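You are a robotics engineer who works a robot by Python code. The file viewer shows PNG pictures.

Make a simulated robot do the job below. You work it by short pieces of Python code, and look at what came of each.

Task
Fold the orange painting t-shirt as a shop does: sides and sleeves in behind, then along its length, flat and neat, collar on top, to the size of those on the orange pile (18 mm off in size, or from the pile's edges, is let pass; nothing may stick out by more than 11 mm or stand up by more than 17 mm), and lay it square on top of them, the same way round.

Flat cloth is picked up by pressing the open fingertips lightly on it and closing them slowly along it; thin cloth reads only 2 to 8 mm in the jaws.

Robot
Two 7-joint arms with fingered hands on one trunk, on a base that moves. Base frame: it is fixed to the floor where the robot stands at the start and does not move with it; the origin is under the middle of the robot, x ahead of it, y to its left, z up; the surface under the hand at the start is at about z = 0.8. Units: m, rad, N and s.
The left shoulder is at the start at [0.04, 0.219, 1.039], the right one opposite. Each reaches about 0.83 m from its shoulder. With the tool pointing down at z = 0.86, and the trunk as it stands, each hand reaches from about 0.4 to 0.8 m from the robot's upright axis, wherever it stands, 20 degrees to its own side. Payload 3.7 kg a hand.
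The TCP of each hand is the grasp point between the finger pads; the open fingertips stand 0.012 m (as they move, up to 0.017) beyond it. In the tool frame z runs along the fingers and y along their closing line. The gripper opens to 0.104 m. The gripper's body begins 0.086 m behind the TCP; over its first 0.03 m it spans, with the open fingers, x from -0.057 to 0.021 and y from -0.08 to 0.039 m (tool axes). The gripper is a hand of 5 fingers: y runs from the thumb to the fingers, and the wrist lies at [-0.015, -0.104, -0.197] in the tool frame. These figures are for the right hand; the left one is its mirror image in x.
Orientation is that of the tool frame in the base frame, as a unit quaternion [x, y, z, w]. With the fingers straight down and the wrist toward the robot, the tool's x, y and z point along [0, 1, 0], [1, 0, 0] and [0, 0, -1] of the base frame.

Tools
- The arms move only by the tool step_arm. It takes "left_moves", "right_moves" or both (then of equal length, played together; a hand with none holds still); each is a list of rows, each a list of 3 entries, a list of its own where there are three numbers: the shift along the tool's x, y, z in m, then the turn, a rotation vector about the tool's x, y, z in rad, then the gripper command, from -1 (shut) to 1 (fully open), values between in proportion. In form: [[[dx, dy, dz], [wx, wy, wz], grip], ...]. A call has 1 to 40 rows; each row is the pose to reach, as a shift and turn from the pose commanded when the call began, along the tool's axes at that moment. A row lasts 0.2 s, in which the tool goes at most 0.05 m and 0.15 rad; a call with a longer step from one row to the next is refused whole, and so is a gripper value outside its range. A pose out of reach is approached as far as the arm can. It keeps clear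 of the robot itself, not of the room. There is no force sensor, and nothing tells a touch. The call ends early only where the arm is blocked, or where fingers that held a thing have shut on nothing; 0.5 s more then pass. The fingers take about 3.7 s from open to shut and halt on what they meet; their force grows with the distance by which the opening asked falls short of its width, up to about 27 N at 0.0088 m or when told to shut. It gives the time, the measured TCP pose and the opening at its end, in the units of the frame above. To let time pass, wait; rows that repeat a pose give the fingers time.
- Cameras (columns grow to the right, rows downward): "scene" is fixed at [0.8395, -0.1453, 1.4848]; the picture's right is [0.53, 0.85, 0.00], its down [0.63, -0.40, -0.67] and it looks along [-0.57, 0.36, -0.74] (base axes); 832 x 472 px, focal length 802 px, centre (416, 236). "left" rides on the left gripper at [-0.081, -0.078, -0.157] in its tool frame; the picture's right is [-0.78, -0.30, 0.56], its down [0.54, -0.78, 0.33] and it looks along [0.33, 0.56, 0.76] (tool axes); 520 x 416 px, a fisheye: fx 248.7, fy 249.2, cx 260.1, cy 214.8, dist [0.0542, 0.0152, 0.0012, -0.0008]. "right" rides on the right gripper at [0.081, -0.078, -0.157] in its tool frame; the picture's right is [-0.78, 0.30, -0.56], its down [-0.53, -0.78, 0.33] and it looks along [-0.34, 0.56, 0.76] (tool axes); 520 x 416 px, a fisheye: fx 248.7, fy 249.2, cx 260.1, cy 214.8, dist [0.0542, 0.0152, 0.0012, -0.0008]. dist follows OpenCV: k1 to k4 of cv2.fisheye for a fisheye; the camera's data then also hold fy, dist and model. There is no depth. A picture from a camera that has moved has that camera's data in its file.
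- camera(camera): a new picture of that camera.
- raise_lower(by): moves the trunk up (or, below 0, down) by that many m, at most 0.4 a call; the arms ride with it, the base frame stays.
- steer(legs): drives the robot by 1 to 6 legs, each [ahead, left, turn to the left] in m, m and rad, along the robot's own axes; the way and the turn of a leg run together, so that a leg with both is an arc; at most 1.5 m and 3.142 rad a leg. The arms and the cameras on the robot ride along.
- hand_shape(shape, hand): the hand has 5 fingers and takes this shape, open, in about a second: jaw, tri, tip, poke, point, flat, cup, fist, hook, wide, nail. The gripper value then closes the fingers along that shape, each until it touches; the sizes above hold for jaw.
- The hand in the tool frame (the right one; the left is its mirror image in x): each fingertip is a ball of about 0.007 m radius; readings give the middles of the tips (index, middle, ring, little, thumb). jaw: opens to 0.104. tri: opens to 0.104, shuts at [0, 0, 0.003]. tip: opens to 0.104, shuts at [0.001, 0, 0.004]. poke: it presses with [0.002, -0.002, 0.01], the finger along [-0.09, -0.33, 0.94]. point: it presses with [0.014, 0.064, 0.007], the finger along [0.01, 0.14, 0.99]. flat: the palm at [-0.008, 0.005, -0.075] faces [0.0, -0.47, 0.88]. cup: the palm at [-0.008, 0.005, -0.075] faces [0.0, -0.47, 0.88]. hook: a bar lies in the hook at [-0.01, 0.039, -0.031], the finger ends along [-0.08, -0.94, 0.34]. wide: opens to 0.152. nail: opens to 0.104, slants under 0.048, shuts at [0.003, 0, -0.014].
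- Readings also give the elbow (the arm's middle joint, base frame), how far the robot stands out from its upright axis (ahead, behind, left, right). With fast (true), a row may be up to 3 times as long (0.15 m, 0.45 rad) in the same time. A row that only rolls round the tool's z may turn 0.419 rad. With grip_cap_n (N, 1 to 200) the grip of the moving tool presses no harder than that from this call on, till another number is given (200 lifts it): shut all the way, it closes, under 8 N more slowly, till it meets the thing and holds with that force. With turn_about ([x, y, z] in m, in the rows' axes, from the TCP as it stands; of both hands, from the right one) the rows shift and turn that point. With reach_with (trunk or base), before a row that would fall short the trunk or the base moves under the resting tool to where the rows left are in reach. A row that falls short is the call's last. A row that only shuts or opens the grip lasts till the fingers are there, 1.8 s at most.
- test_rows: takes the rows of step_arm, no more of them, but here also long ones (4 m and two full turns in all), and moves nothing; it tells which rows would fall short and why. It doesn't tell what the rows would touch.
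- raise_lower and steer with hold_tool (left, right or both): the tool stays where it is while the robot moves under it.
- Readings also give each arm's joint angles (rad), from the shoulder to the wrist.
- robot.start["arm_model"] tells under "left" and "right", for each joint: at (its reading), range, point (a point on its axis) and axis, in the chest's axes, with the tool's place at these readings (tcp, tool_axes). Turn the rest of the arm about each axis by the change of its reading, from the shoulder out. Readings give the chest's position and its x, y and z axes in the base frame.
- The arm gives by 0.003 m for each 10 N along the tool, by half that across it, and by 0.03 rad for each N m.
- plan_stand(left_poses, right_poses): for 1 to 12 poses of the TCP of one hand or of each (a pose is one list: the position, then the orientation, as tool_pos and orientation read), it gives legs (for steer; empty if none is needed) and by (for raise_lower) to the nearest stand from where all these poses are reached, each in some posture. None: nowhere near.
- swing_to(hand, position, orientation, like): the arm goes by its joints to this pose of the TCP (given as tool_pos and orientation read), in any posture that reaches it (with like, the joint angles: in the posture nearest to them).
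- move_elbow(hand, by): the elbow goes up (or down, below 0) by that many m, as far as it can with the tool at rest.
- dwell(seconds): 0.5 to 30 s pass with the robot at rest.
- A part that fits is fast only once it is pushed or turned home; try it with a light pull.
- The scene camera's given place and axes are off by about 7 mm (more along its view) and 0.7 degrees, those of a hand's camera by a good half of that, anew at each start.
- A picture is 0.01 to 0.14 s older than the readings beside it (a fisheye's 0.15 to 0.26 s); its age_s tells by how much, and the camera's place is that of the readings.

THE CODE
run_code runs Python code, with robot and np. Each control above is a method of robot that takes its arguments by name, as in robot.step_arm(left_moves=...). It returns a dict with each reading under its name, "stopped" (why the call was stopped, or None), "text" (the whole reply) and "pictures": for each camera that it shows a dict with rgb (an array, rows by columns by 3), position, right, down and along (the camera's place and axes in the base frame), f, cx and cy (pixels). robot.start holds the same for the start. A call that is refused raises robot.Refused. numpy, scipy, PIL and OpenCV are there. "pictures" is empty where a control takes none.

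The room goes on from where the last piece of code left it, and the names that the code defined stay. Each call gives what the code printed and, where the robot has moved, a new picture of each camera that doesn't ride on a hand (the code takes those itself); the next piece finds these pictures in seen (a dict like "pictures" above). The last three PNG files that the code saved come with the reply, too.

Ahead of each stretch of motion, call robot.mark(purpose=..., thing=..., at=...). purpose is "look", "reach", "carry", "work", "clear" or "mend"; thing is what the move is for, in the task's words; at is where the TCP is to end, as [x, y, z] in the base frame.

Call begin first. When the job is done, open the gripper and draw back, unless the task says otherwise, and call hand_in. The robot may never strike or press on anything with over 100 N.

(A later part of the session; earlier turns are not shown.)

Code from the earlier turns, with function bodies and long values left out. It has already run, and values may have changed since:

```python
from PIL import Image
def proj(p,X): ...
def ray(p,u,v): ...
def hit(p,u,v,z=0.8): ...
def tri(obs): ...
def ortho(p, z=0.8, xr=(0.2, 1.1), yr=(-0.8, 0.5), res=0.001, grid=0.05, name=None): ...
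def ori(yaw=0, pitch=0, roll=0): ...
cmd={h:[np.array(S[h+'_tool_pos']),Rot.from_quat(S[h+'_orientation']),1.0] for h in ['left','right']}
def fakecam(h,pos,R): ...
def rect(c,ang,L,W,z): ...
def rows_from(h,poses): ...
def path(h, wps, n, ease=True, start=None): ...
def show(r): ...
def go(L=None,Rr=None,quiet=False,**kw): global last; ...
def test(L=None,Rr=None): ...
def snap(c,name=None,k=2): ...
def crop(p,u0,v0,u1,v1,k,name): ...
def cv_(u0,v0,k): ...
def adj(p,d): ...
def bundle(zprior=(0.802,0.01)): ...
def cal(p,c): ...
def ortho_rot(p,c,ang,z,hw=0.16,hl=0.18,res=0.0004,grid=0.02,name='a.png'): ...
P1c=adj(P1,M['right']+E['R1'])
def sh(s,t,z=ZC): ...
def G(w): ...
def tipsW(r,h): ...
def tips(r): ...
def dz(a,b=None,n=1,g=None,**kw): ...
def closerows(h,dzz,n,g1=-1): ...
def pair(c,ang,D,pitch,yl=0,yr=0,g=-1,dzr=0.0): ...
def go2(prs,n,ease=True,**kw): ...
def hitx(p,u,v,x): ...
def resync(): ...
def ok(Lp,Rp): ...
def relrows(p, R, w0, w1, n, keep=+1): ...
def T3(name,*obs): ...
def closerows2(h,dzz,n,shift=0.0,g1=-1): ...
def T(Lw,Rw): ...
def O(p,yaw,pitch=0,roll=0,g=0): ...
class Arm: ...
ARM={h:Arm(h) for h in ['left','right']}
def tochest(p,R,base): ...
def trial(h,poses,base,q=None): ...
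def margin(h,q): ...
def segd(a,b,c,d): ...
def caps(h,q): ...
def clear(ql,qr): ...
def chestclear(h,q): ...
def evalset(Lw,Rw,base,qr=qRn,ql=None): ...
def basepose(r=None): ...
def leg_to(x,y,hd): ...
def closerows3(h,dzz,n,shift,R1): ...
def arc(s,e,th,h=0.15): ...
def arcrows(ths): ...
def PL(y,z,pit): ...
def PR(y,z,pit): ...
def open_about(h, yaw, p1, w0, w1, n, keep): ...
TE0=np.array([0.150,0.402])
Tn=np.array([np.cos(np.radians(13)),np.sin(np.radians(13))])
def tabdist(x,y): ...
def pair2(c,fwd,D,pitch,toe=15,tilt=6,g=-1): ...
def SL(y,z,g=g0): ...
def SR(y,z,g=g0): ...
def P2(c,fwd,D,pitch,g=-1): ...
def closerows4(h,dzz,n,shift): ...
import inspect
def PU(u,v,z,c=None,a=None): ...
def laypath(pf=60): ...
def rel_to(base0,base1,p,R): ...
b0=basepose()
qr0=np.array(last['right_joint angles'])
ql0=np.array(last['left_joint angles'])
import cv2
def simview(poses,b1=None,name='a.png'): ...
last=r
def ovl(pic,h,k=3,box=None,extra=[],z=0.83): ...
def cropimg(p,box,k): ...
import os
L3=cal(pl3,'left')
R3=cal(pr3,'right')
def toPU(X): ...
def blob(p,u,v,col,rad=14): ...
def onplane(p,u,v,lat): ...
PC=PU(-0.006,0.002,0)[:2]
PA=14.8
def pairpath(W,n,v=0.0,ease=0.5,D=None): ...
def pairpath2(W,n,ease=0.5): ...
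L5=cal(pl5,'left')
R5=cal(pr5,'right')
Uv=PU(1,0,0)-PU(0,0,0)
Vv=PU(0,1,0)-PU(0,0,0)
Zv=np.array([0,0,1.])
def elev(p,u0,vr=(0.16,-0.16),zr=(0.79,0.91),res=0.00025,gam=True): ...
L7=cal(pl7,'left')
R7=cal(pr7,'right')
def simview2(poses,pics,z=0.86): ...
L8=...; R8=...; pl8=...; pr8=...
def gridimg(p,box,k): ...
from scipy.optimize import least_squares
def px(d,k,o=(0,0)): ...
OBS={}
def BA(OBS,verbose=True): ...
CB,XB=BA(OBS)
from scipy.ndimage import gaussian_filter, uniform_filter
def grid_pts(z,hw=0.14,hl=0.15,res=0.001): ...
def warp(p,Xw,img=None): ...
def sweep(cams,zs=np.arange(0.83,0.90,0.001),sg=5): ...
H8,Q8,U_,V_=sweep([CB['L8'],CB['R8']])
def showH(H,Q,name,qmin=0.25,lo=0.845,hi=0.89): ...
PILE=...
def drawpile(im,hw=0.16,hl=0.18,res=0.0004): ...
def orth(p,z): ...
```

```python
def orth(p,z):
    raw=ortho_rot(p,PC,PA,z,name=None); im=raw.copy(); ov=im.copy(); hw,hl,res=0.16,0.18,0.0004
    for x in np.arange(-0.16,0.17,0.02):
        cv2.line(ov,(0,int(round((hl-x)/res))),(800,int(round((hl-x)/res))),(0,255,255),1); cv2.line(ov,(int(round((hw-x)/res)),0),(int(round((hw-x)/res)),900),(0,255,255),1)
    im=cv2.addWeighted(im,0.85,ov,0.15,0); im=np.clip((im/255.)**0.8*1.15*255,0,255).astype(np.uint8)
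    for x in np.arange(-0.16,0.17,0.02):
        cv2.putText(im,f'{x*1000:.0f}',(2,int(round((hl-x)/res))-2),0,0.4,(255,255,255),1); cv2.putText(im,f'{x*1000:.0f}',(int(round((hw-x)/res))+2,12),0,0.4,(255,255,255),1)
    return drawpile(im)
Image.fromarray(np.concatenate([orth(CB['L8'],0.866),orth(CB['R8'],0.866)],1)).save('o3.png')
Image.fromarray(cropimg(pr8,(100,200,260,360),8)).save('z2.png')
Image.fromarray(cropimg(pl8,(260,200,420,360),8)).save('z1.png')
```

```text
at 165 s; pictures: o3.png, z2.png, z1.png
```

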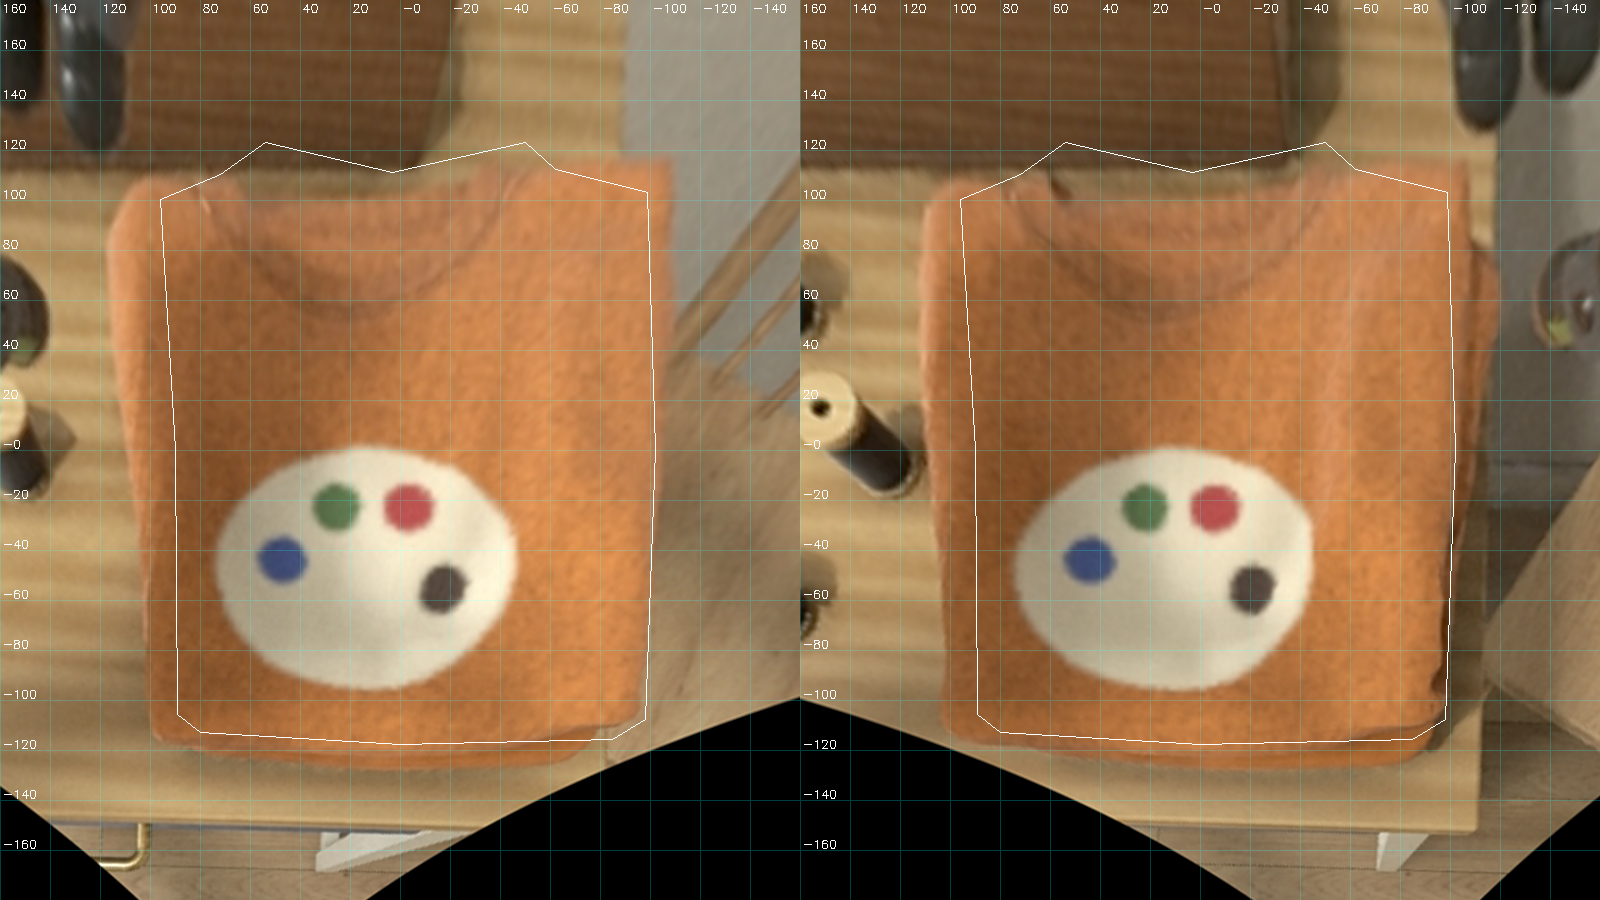

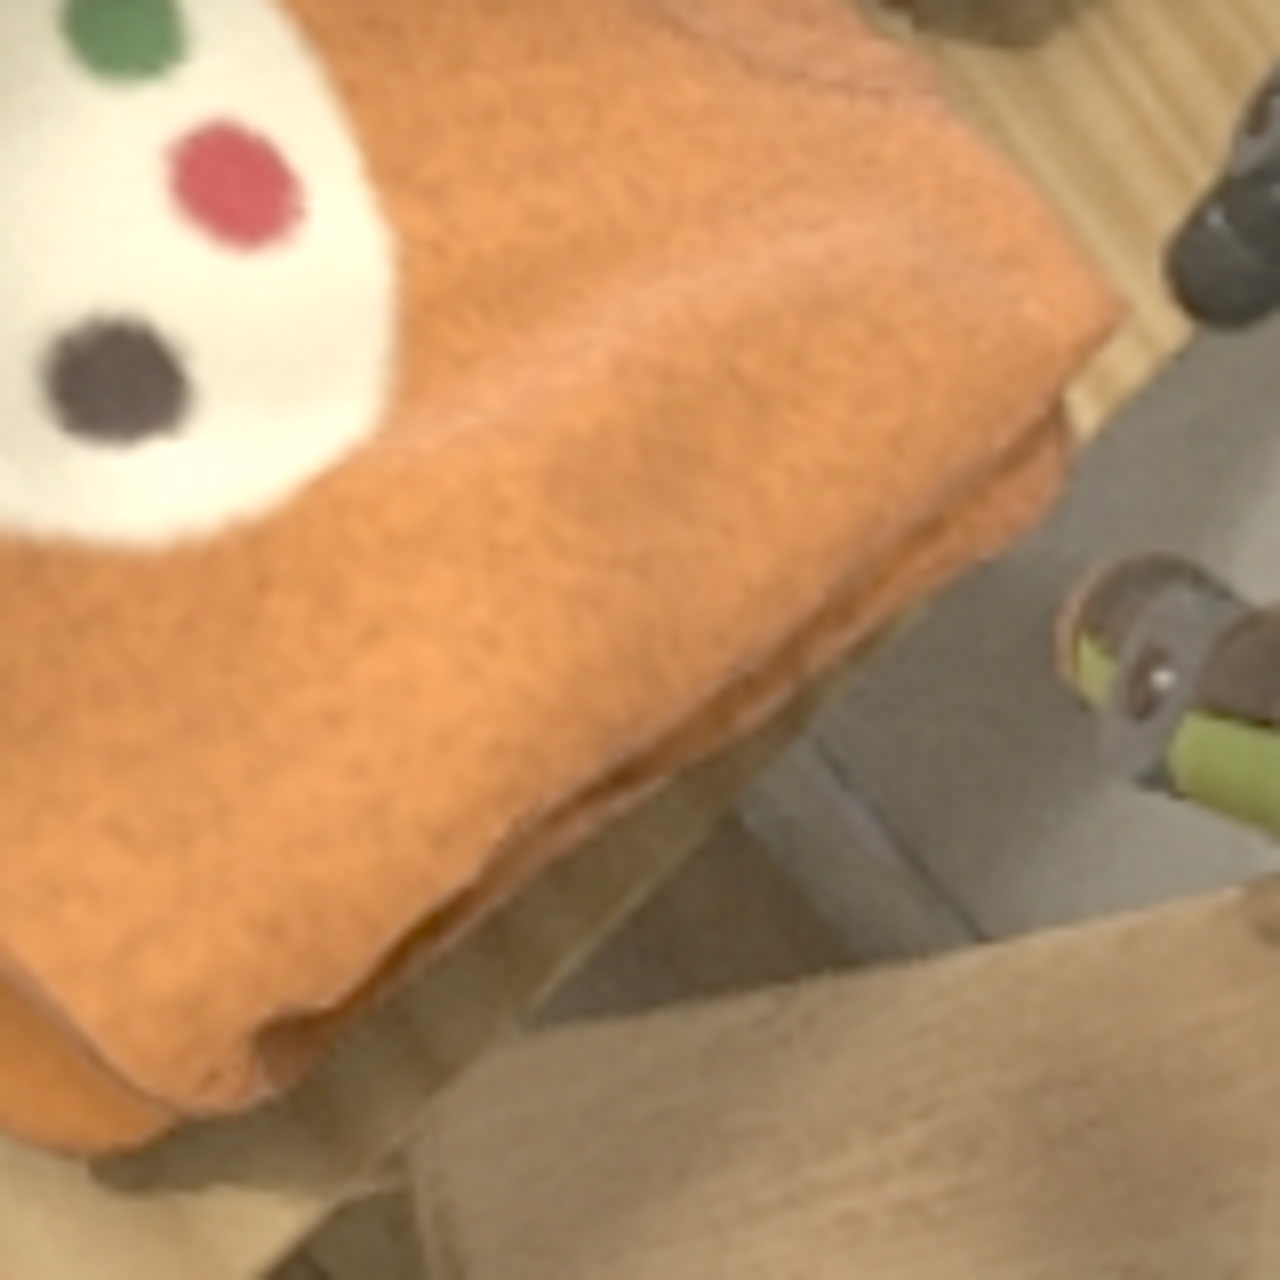

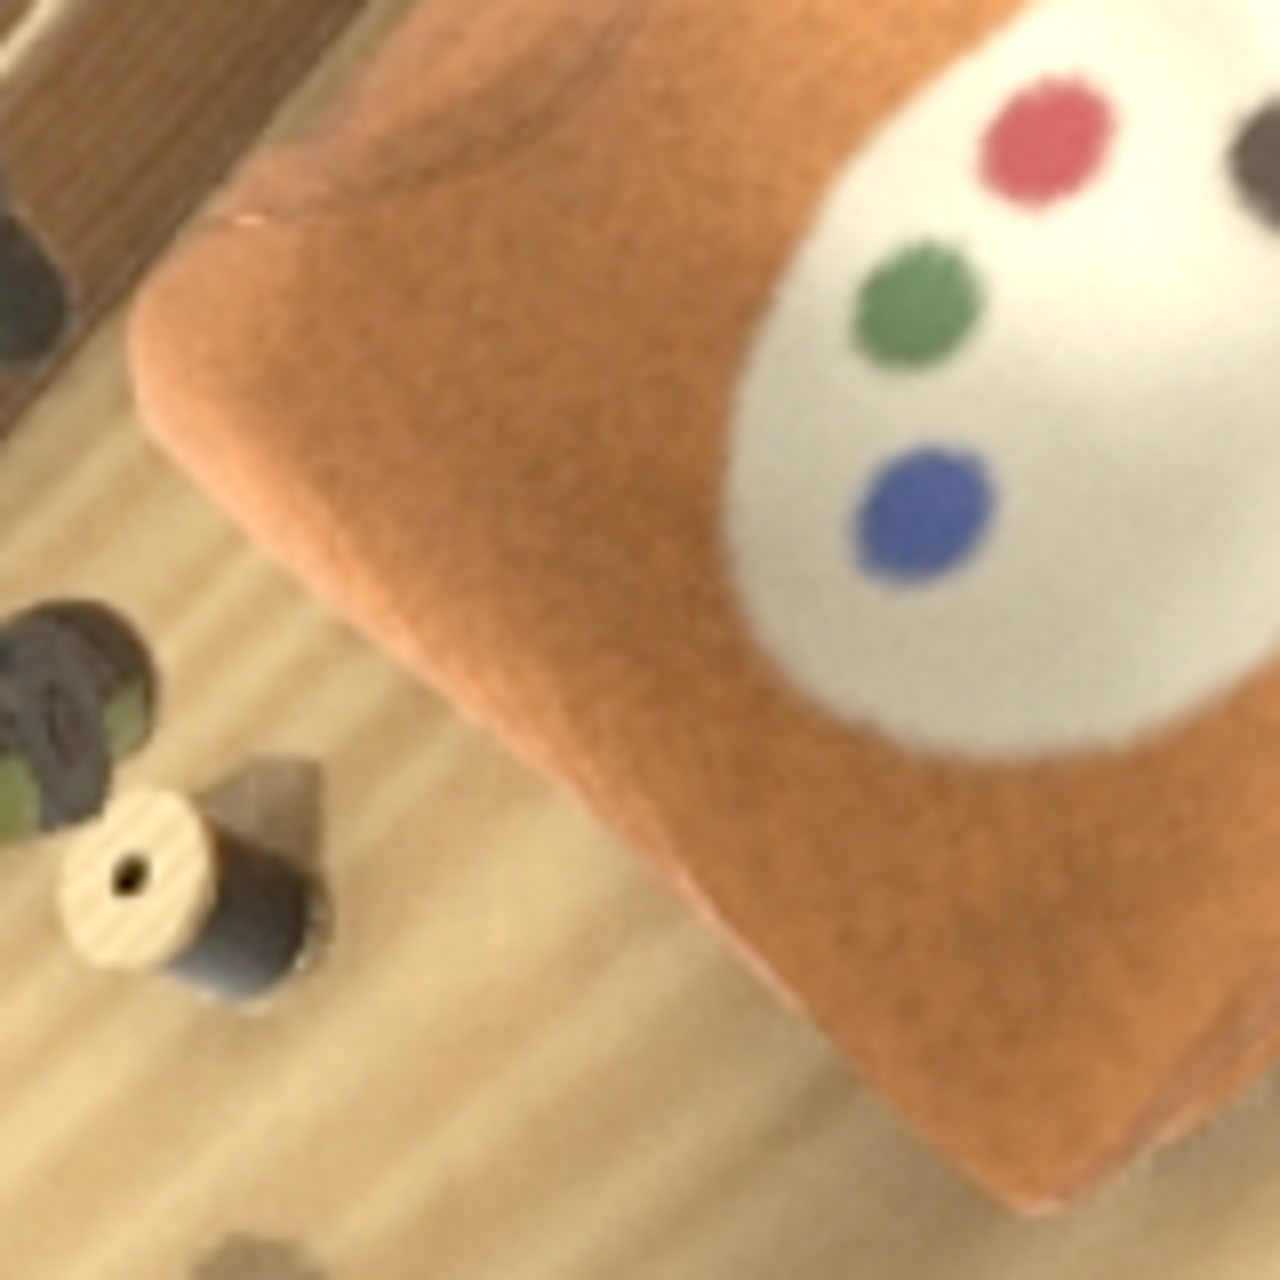

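```python
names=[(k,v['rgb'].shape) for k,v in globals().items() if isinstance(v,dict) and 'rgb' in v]
print([k for k,s in names if s[1]==832]); print([k for k,s in names if s[1]==520])
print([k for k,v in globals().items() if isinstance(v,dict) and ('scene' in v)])
print(TE0,Tn, toPU(np.r_[TE0,0.8]))
print(os.listdir('.'))
```

```text
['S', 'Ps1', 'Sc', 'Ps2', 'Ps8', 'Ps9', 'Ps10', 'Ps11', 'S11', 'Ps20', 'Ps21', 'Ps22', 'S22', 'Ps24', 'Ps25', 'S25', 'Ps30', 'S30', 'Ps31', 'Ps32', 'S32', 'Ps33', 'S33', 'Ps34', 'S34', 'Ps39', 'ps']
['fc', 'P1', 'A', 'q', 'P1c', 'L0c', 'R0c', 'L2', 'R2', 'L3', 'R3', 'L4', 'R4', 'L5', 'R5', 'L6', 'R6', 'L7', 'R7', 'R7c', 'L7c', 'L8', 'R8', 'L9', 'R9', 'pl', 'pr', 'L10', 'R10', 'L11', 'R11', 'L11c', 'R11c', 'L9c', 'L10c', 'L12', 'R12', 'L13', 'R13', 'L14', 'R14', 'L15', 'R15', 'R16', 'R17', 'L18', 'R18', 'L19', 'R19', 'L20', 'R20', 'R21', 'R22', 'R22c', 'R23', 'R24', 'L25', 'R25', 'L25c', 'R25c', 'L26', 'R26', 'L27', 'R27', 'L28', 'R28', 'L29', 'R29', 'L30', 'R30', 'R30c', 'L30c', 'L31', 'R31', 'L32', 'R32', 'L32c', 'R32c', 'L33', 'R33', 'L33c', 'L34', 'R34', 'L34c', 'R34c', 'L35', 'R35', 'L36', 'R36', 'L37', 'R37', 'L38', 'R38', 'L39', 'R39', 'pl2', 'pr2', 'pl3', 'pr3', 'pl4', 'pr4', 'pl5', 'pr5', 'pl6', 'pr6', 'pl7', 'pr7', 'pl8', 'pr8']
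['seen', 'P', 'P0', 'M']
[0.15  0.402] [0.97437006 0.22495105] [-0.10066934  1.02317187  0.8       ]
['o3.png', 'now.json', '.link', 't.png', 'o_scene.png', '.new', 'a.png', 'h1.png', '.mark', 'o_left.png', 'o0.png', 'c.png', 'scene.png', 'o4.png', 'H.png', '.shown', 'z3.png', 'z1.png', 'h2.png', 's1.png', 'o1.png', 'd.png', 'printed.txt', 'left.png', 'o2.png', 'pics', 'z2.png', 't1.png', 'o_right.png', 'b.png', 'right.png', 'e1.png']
at 165 s; pictures: none, as the robot has not moved
```

```python
ims=[]
for n in ['Ps11','Ps20','Ps22','Ps25','Ps30','Ps31','Ps32','Ps34']:
    a=globals()[n]['rgb'].copy(); cv2.putText(a,n,(10,30),0,1,(255,255,255),2); ims.append(a)
Image.fromarray(np.concatenate([np.concatenate(ims[i:i+2],1) for i in range(0,8,2)],0)).save('m1.png')
print(np.degrees(np.arctan2(Tn[1],Tn[0])))
```

```text
13.0
at 165 s; pictures: m1.png
```

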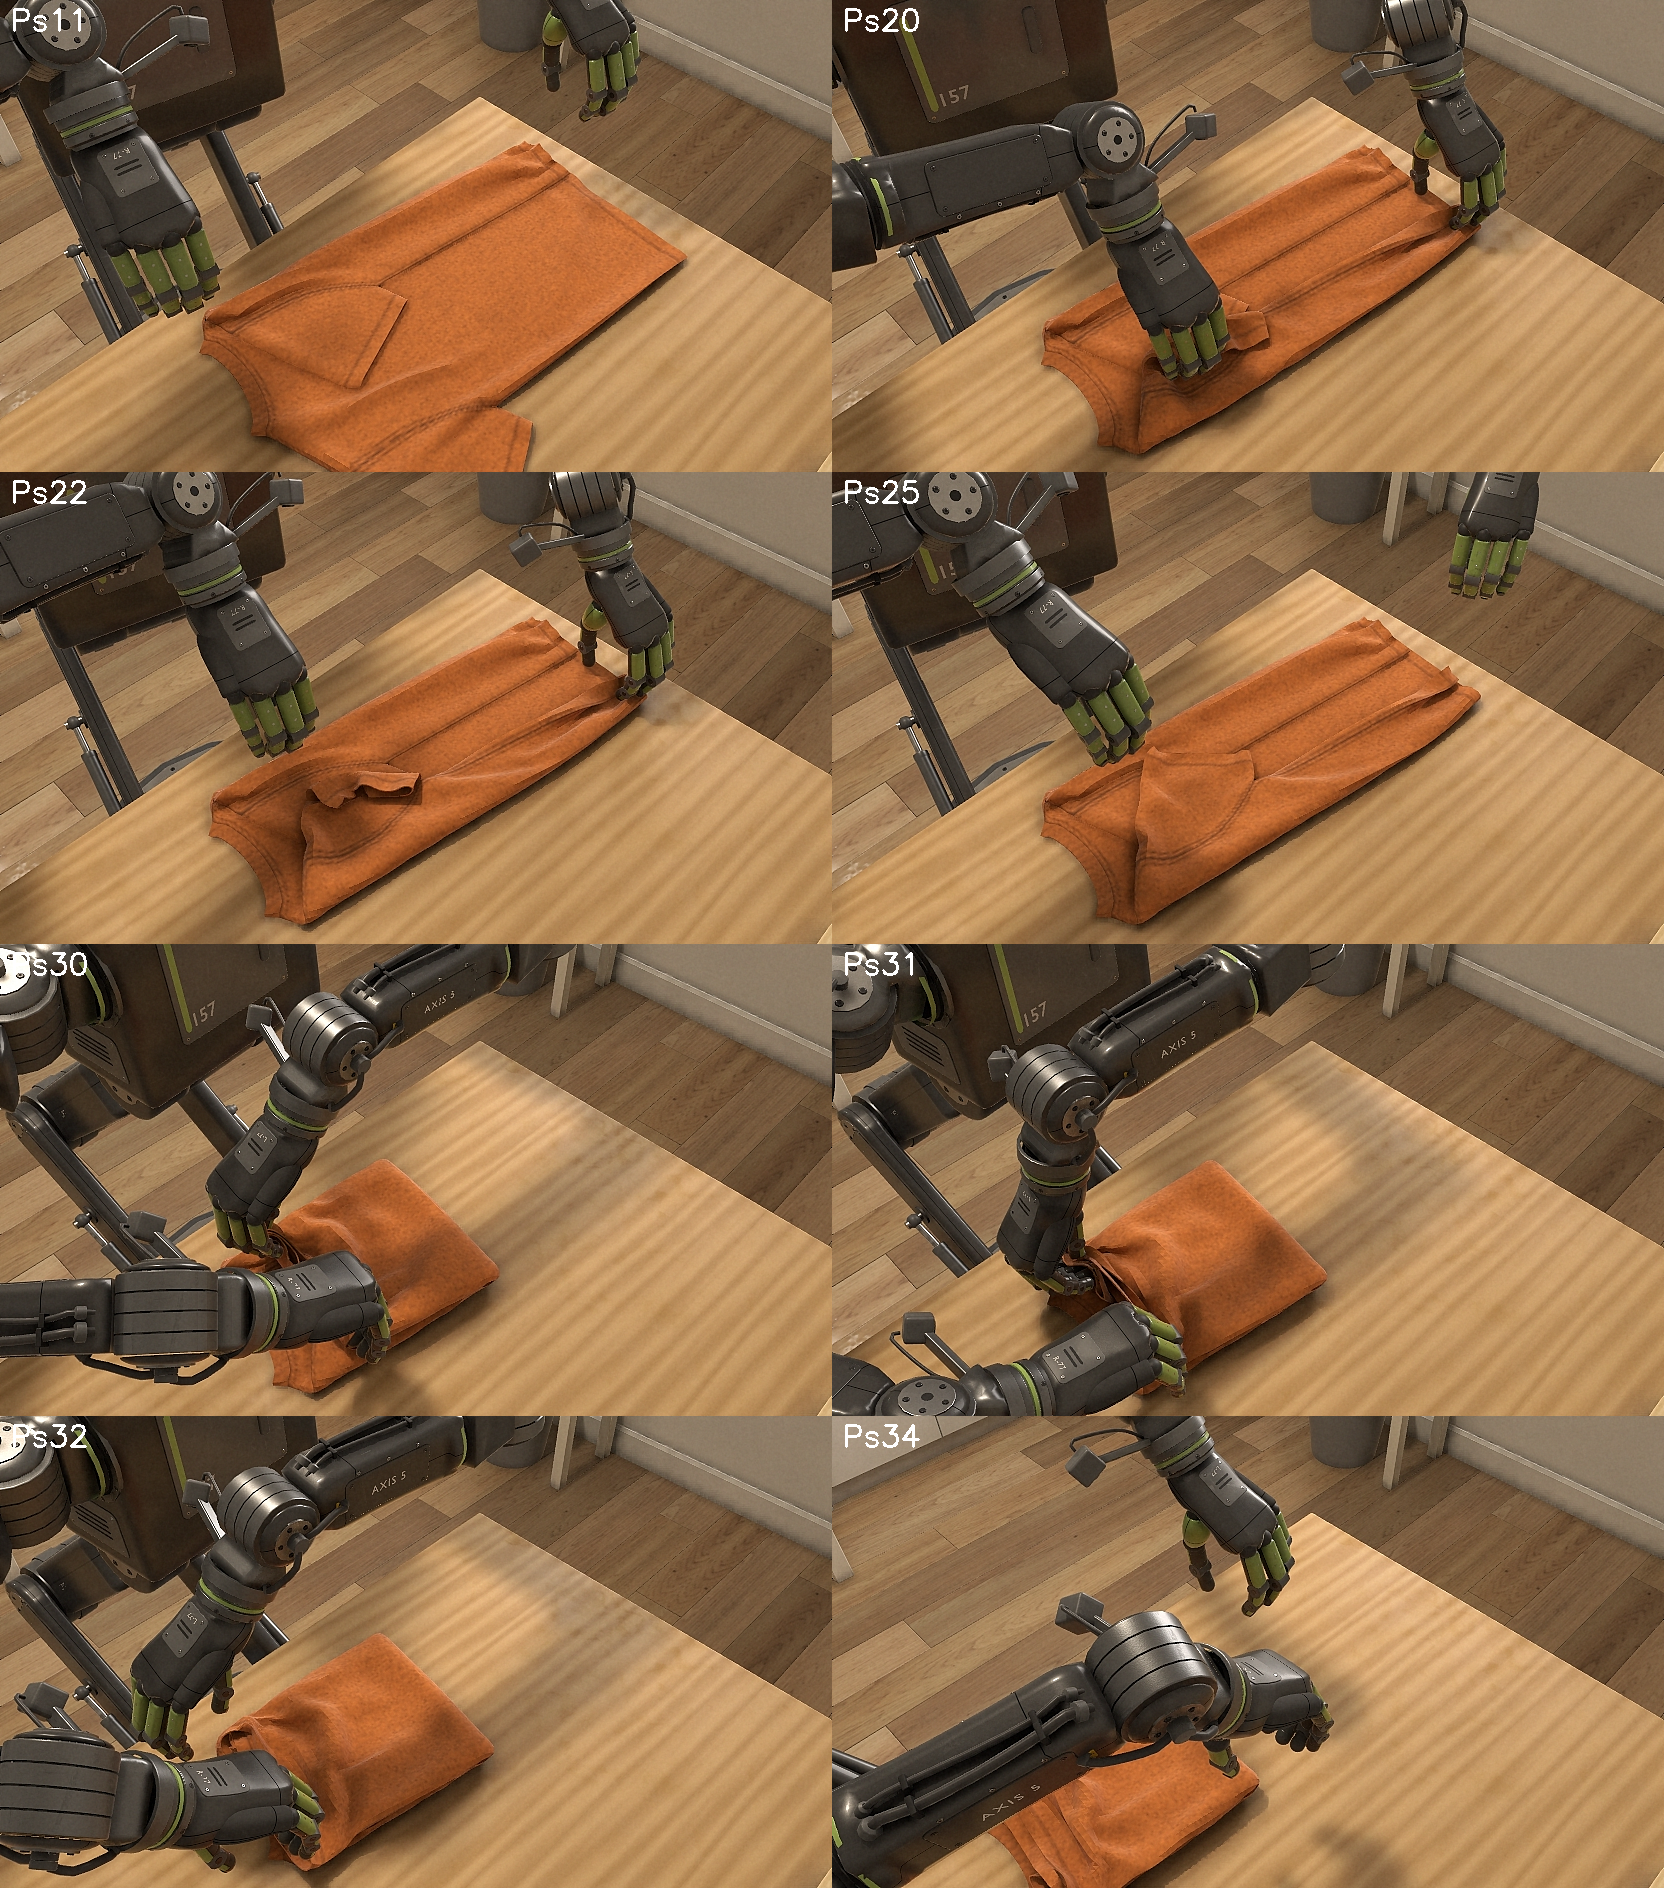

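```python
for h in ['left','right']:
    am=robot.start['arm_model'][h]; print(h,[ (np.round(j['range'],2).tolist()) for j in (am['joints'] if isinstance(am,dict) and 'joints' in am else am)])
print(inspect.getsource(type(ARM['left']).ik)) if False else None
qr0=np.array(last['right_joint angles']); ql0=np.array(last['left_joint angles']); print(qr0,ql0,basepose())
b0=basepose()
def ev(W,b,n=20,st=None):
    sL=rel_to(b0,b,*cmd['left'][:2])+(-1,); sR=rel_to(b0,b,*cmd['right'][:2])+(-1,)
    Lp=path('left',[w[0] for w in W],n,start=sL); Rp=path('right',[w[1] for w in W],n,start=sR)
    return evalset(Lp,Rp,b,qr=qr0,ql=ql0)
for td in [0.30,0.36,0.42,0.475]:
  for cz in [1.10,1.20]:
    s=''
    for pitch in [0,-15,-30,-45]:
        xy=PU(-0.144-td,0.0,0); b=(xy[0],xy[1],14,cz)
        W=[pair2(PU(0.0,0,0.98),PA,0.18,10,20,8),pair2(PU(0.085,0,0.86),PA,0.15,pitch,20,8)]
        e,m,c,cc,ol,orr=ev(W,b)
        s+=' | p%d e%.3f m%.2f c%.3f'%(pitch,e,m,c)
    print(td,cz,s)
```

```text
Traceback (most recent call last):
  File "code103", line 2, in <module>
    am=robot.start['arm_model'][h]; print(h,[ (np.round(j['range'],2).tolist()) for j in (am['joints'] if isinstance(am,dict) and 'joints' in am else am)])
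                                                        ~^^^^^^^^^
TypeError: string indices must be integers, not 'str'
at 165 s; pictures: none, as the robot has not moved
```

```python
print(robot.start['arm_model']['left'].keys()); print(robot.start['arm_model']['left'].get('range'),robot.start['arm_model']['right'].get('range'))
qr0=np.array(last['right_joint angles']); ql0=np.array(last['left_joint angles']); print(qr0,ql0,basepose())
b0=basepose()
def ev(W,b,n=20,st=None):
    sL=rel_to(b0,b,*cmd['left'][:2])+(-1,); sR=rel_to(b0,b,*cmd['right'][:2])+(-1,)
    Lp=path('left',[w[0] for w in W],n,start=sL); Rp=path('right',[w[1] for w in W],n,start=sR)
    return evalset(Lp,Rp,b,qr=qr0,ql=ql0)
for td in [0.30,0.36,0.42,0.475]:
  for cz in [1.10,1.20]:
    s=''
    for pitch in [0,-15,-30,-45]:
        xy=PU(-0.144-td,0.0,0); b=(xy[0],xy[1],14,cz)
        W=[pair2(PU(0.0,0,0.98),PA,0.18,10,20,8),pair2(PU(0.085,0,0.86),PA,0.15,pitch,20,8)]
        e,m,c,cc,ol,orr=ev(W,b)
        s+=' | p%d e%.3f m%.2f c%.3f'%(pitch,e,m,c)
    print(td,cz,s)
print(ol[-1][0].round(2),orr[-1][0].round(2))
```

```text
dict_keys(['at', 'range', 'point', 'axis', 'slides', 'tcp', 'tool_axes'])
[[-1.15192, 2.96706], [-0.40143, 2.56563], [-2.56563, 2.56563], [0.03491, 2.51327], [-2.86234, 2.86234], [-2.00713, 2.00713], [-3.00197, 3.00197]] [[-1.15192, 2.96706], [-0.40143, 2.56563], [-2.56563, 2.56563], [0.03491, 2.51327], [-2.86234, 2.86234], [-2.00713, 2.00713], [-3.00197, 3.00197]]
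[ 1.363  0.756 -1.178  1.881  0.841 -1.152  0.703] [ 1.696  0.7   -1.611  1.88   0.848 -1.03   1.012] (-0.0898, -0.6918, np.float64(13.693691303626675), 1.1021)
0.3 1.1  | p0 e0.000 m0.21 c0.046 | p-15 e0.000 m0.21 c0.046 | p-30 e0.000 m0.21 c0.046 | p-45 e0.000 m0.21 c0.046
0.3 1.2  | p0 e0.000 m0.21 c0.046 | p-15 e0.000 m0.20 c0.046 | p-30 e0.000 m0.21 c0.046 | p-45 e0.000 m0.21 c0.046
0.36 1.1  | p0 e0.000 m0.44 c0.046 | p-15 e0.000 m0.44 c0.046 | p-30 e0.000 m0.43 c0.046 | p-45 e0.021 m0.27 c0.049
0.36 1.2  | p0 e0.000 m0.43 c0.046 | p-15 e0.000 m0.42 c0.046 | p-30 e0.000 m0.43 c0.046 | p-45 e0.035 m0.10 c0.050
0.42 1.1  | p0 e0.000 m0.65 c0.046 | p-15 e0.000 m0.63 c0.046 | p-30 e0.029 m0.05 c0.050 | p-45 e0.089 m0.18 c0.063
0.42 1.2  | p0 e0.000 m0.63 c0.046 | p-15 e0.000 m0.56 c0.046 | p-30 e0.038 m0.17 c0.050 | p-45 e0.099 m0.15 c0.060
0.475 1.1  | p0 e0.000 m0.61 c0.046 | p-15 e0.024 m0.10 c0.048 | p-30 e0.085 m0.17 c0.058 | p-45 e0.146 m0.10 c0.073
0.475 1.2  | p0 e0.000 m0.49 c0.046 | p-15 e0.040 m0.10 c0.049 | p-30 e0.103 m0.10 c0.057 | p-45 e0.164 m0.33 c0.067
[ 1.36  0.13 -1.48  0.42  1.73 -1.23  0.11] [ 1.29  0.05 -1.06  0.37  1.31 -1.31  0.08]
at 165 s; pictures: none, as the robot has not moved
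```

```python
def hand_ori(h,pitch,toe,tilt,fwd=None):
    W=pair2([0,0,0],PA if fwd is None else fwd,0.1,pitch,toe,tilt); return W[0 if h=='left' else 1][1]
def by_thumb(Tp,R,w):   # TCP pose for a thumb-tip centre at Tp with opening w
    return (np.array(Tp)-R.apply([0,-(w/2+0.0075),0.0025]),R,G(w))
RS={h:hand_ori(h,-18,12,7) for h in ['left','right']}
TH={'left':PU(0.078,0.098,0.870),'right':PU(0.078,-0.090,0.874)}
pre={h:by_thumb(TH[h]+Zv*0.035,RS[h],0.050) for h in TH}
bb=basepose(); hd=np.radians(bb[2]); bn=(bb[0]+0.115*np.cos(hd),bb[1]+0.115*np.sin(hd),bb[2],bb[3])
W=[(pre['left'],pre['right']),(by_thumb(TH['left'],RS['left'],0.05),by_thumb(TH['right'],RS['right'],0.05))]
print(ev(W,bn)[:4], tabdist(*bn[:2]))
robot.mark(purpose='mend',thing='the t-shirt\'s shoulders',at=[float(x) for x in PU(0.09,0,0.868)])
r=robot.steer(legs=[[0.115,0,0]]); last=r; print(r['stopped'],basepose()); resync()
pl9=snap('left'); pr9=snap('right')
Lp=path('left',[pre['left']],9); Rp=path('right',[pre['right']],9)
if ok(Lp,Rp):
    r=go(Lp,Rp); r10=r
pl10=snap('left'); pr10=snap('right')
Image.fromarray(np.concatenate([gridimg(pl9,(0,0,520,416),2),gridimg(pr9,(0,0,520,416),2)],1)).save('z3.png')
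Image.fromarray(gridimg(pl10,(0,0,520,416),3)).save('z1.png'); Image.fromarray(gridimg(pr10,(0,0,520,416),3)).save('z2.png')
```

```text
(np.float64(1.3731769978367113e-05), np.float64(0.6308279768635667), np.float64(0.03847104049794805), np.float64(0.24584404788168782)) 0.36471383326680024
None (0.0256, -0.6646, np.float64(14.094761760218251), 1.1021)
left [-0.0002 -0.0001 -0.0001]
right [ 0.0003 -0.0001 -0.0004]
left [ 0.591  -0.445   0.8978] err [ 0.0001  0.     -0.0005] [-0.002 -0.003 -0.   ] w 0.0492 elbow [0.2741, -0.2679, 1.1049]
right [ 0.6349 -0.6139  0.903 ] err [-0.0008  0.0005  0.0007] [-0.001  0.     0.001] w 0.0498 elbow [0.4291, -0.9032, 1.058]
t 168.9 stopped None chest [0.0273, -0.6649, 1.1019]
at 169 s; pictures: scene, z1.png, z2.png
```

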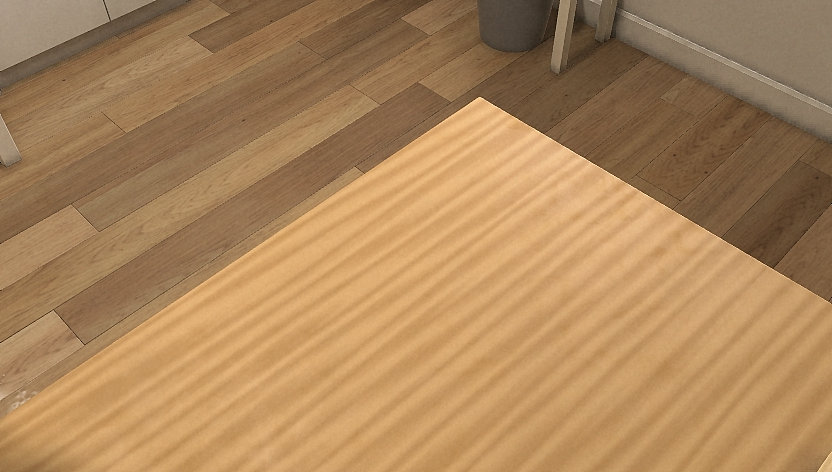

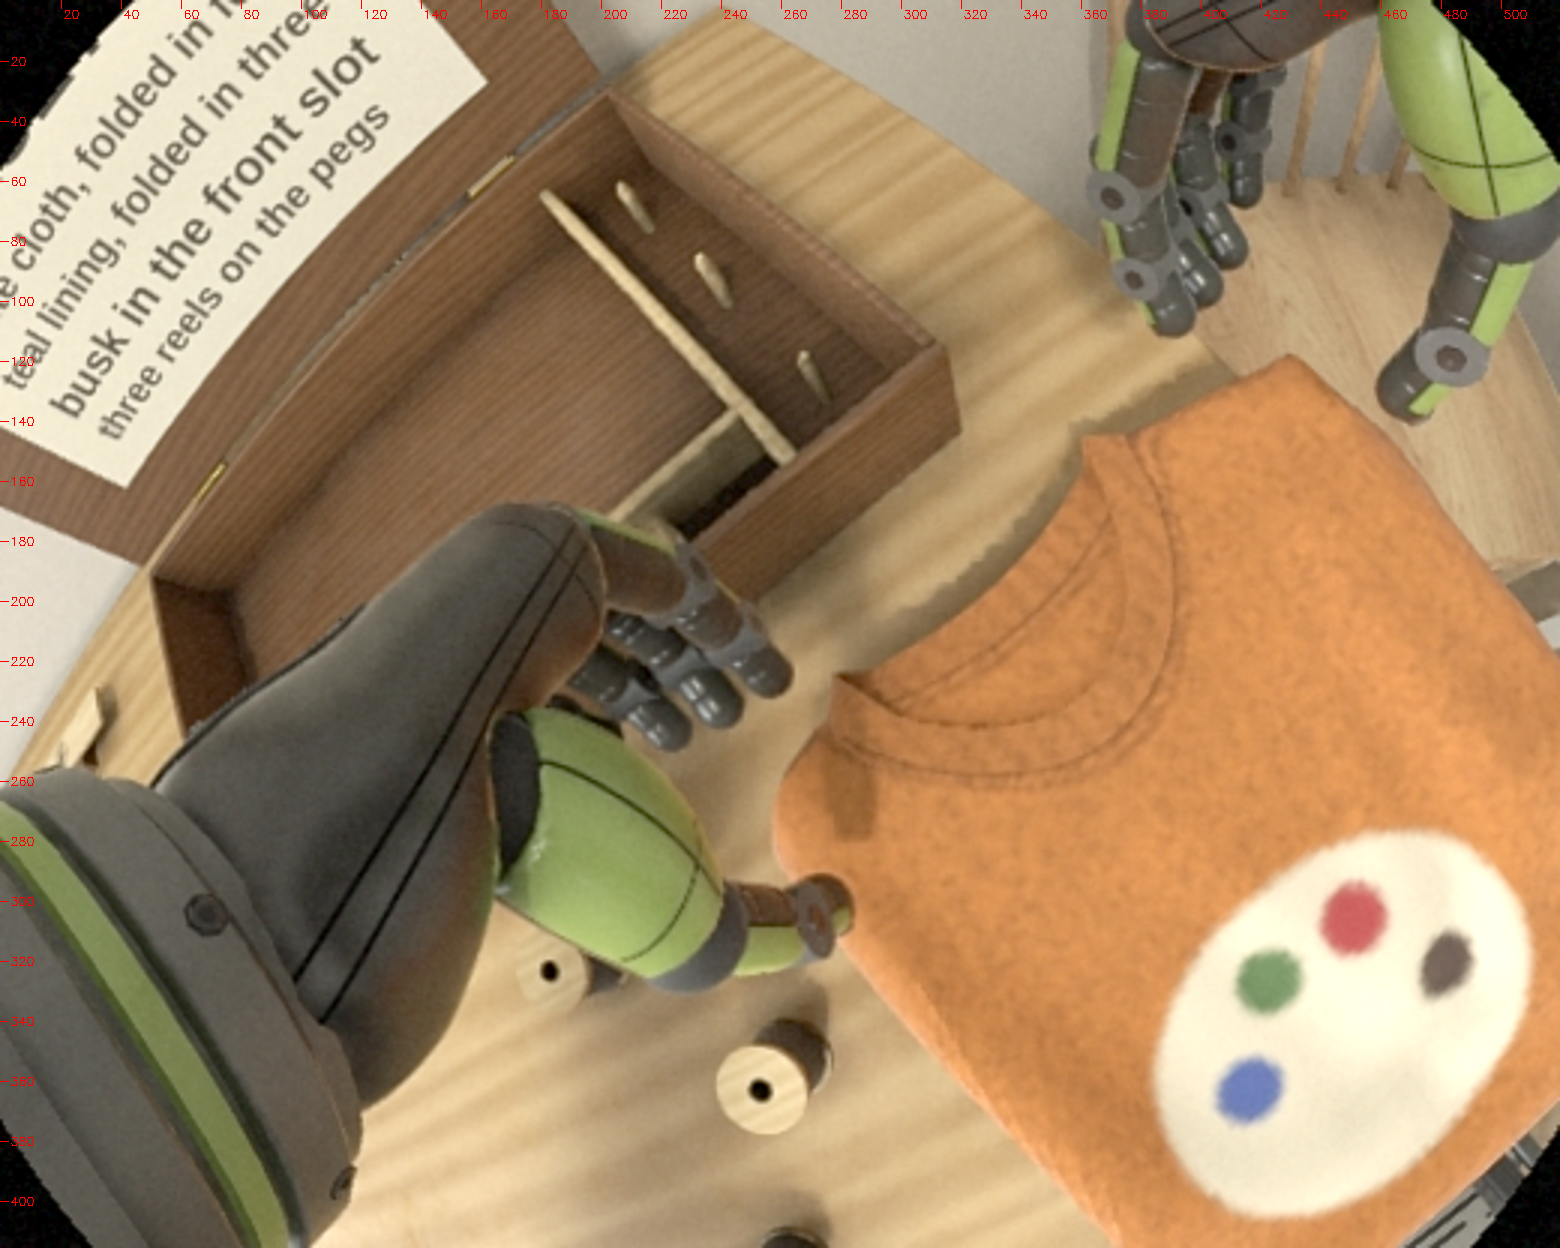

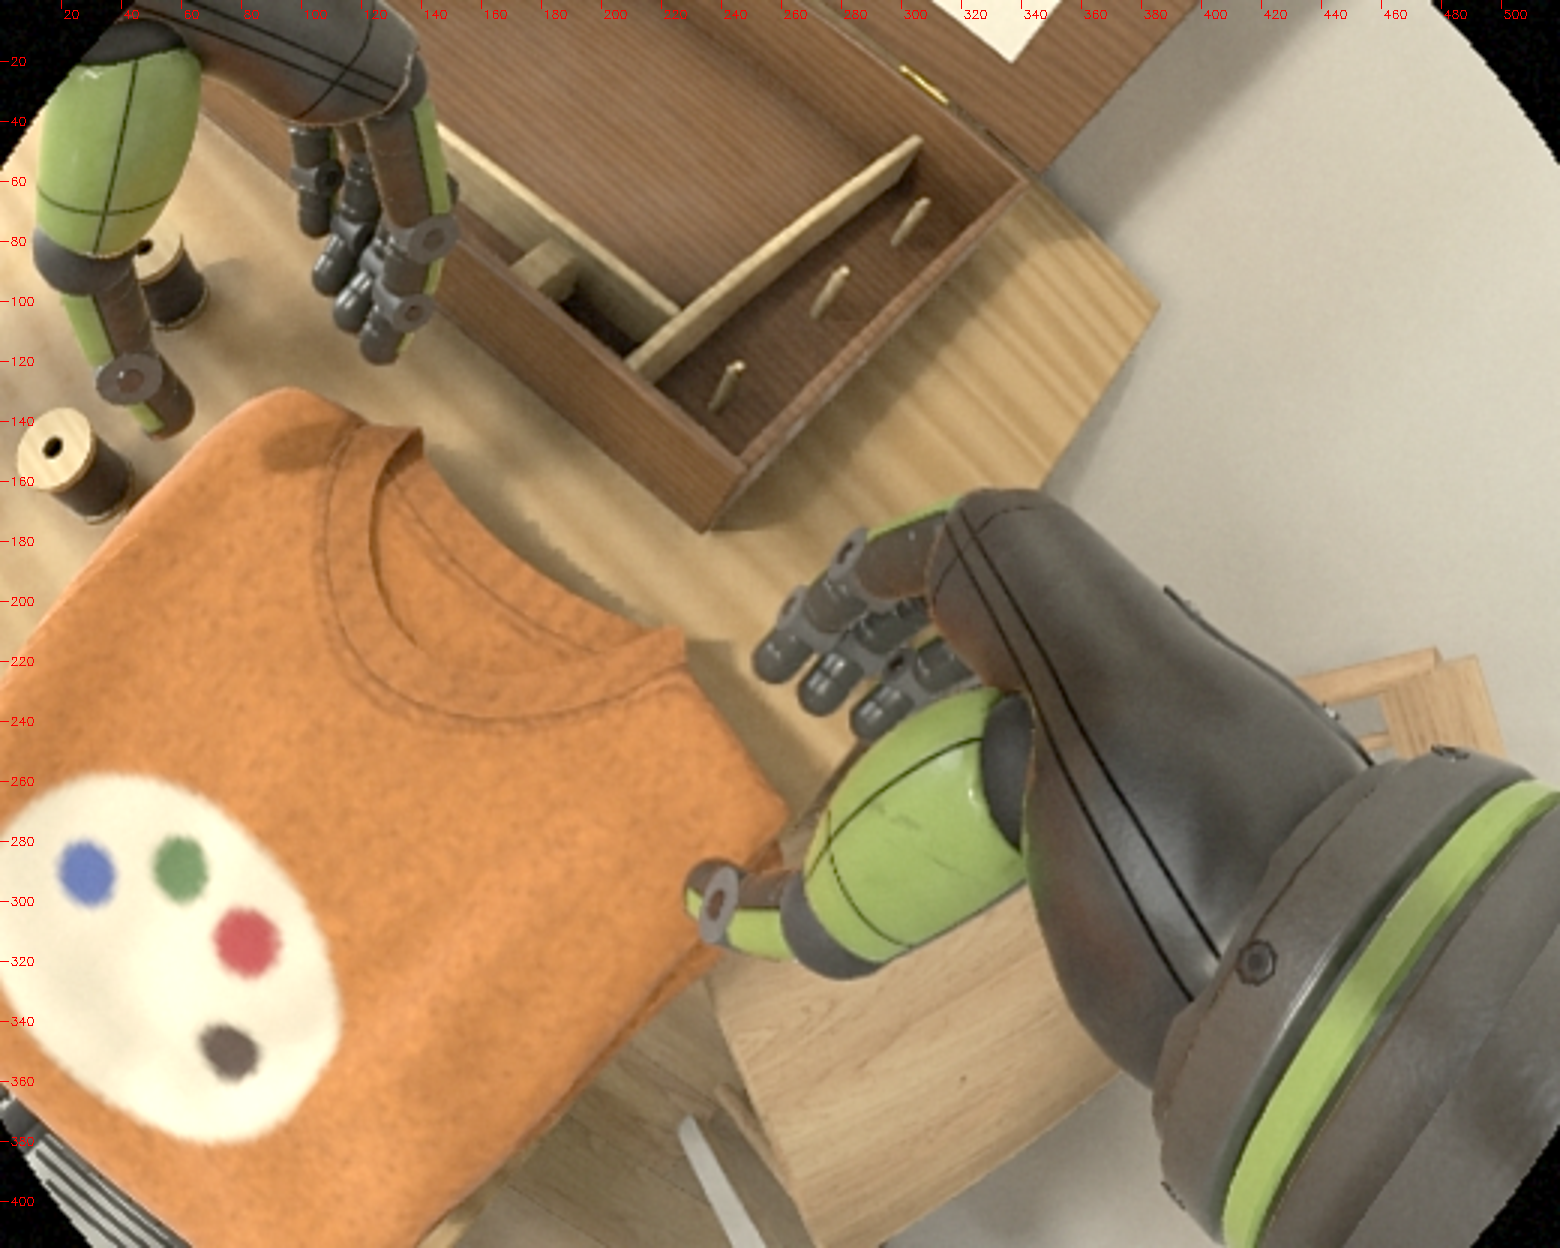

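```python
L10=cal(pl10,'left'); R10=cal(pr10,'right')
OBS['L10']=(L10,px(dict(labBR=(487,81),labBL=(126,488),boxTR=(946,347),boxBR=(961,430),div=(545,194),rB=(760,1090),rC=(549,971),mr=(1353,917),mg=(1268,981),mb=(1249,1090),mk=(1446,964),
    shR=(1290,355),ctR=(1082,437),ctL=(834,675),peg1=(623,186),peg2=(700,257),peg3=(804,356)),3))
OBS['R10']=(R10,px(dict(labBR=(1012,62),boxTR=(745,470),boxBR=(706,533),div=(919,140),rB=(53,447),rC=(145,248),mr=(247,942),mg=(180,869),mb=(87,874),mk=(230,1052),
    shR=(787,812),ctR=(683,630),ctL=(421,429),peg1=(925,203),peg2=(846,271),peg3=(738,367)),3))
CB,XB=BA(OBS,False)
for n in ['shR','ctR','ctL','mr','mg','mb','mk','boxTR','rB']: print(n,toPU(XB[n]).round(4))
def truetips(h,r,camB,cam0):
    # carry the camera's correction over to the hand
    B0=np.array([cam0[k] for k in ['right','down','along']]).T; B1=np.array([camB[k] for k in ['right','down','along']]).T
    return (tipsW(r,h)-cam0['position'])@B0@B1.T+camB['position']
for h,c,c0 in [('left','L10',L10),('right','R10',R10)]:
    print(h,'told',np.array([toPU(x) for x in tipsW(r10,h)])[[0,1,4]].round(4).tolist())
    print(h,'corr',np.array([toPU(x) for x in truetips(h,r10,CB[c],c0)])[[0,1,4]].round(4).tolist())
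for n,l,r_ in [('Lidx',(768,672),(380,343)),('Lth',(826,903),(167,410)),('Ridx',(1173,314),(778,659)),('Rth',(1404,395),(714,888))]:
    X,e=tri([(CB['L10'],l[0]/3-.33,l[1]/3-.33),(CB['R10'],r_[0]/3-.33,r_[1]/3-.33)]); print(n,toPU(X).round(4),np.round(e,4))
H10,Q10,U_,V_=sweep([CB['L10'],CB['R10'],CB['L8'],CB['R8']]); showH(H10,Q10,'H.png',qmin=0.15)
Image.fromarray(np.concatenate([orth(CB['L10'],0.860),orth(CB['R10'],0.860)],1)).save('o3.png')
```

```text
shR [ 0.1148 -0.1059  0.8679]
ctR [ 0.1467 -0.0459  0.8389]
ctL [0.1376 0.0711 0.8413]
mr [-0.0186 -0.0052  0.8601]
mg [-0.0172  0.0243  0.8581]
mb [-0.0398  0.0466  0.8591]
mk [-0.0507 -0.0203  0.8576]
boxTR [ 0.1948 -0.0268  0.8627]
rB [0.04   0.1754 0.8393]
left told [[0.1367, 0.0791, 0.8857], [0.1403, 0.0953, 0.8833], [0.0771, 0.0997, 0.9044]]
left corr [[0.135, 0.0796, 0.884], [0.1385, 0.0958, 0.8815], [0.0753, 0.0999, 0.9027]]
right told [[0.1364, -0.0695, 0.8919], [0.1392, -0.0863, 0.889], [0.0769, -0.0894, 0.9096]]
right corr [[0.14, -0.0704, 0.8936], [0.143, -0.0871, 0.8907], [0.0804, -0.0908, 0.9107]]
Lidx [0.137  0.081  0.8864] [0.0002 0.0002]
Lth [0.0775 0.0996 0.9043] [0. 0.]
Ridx [ 0.1407 -0.0709  0.8942] [0.0004 0.0004]
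Rth [ 0.0801 -0.0911  0.9089] [0.0005 0.0005]
at 169 s; pictures: H.png, o3.png
```

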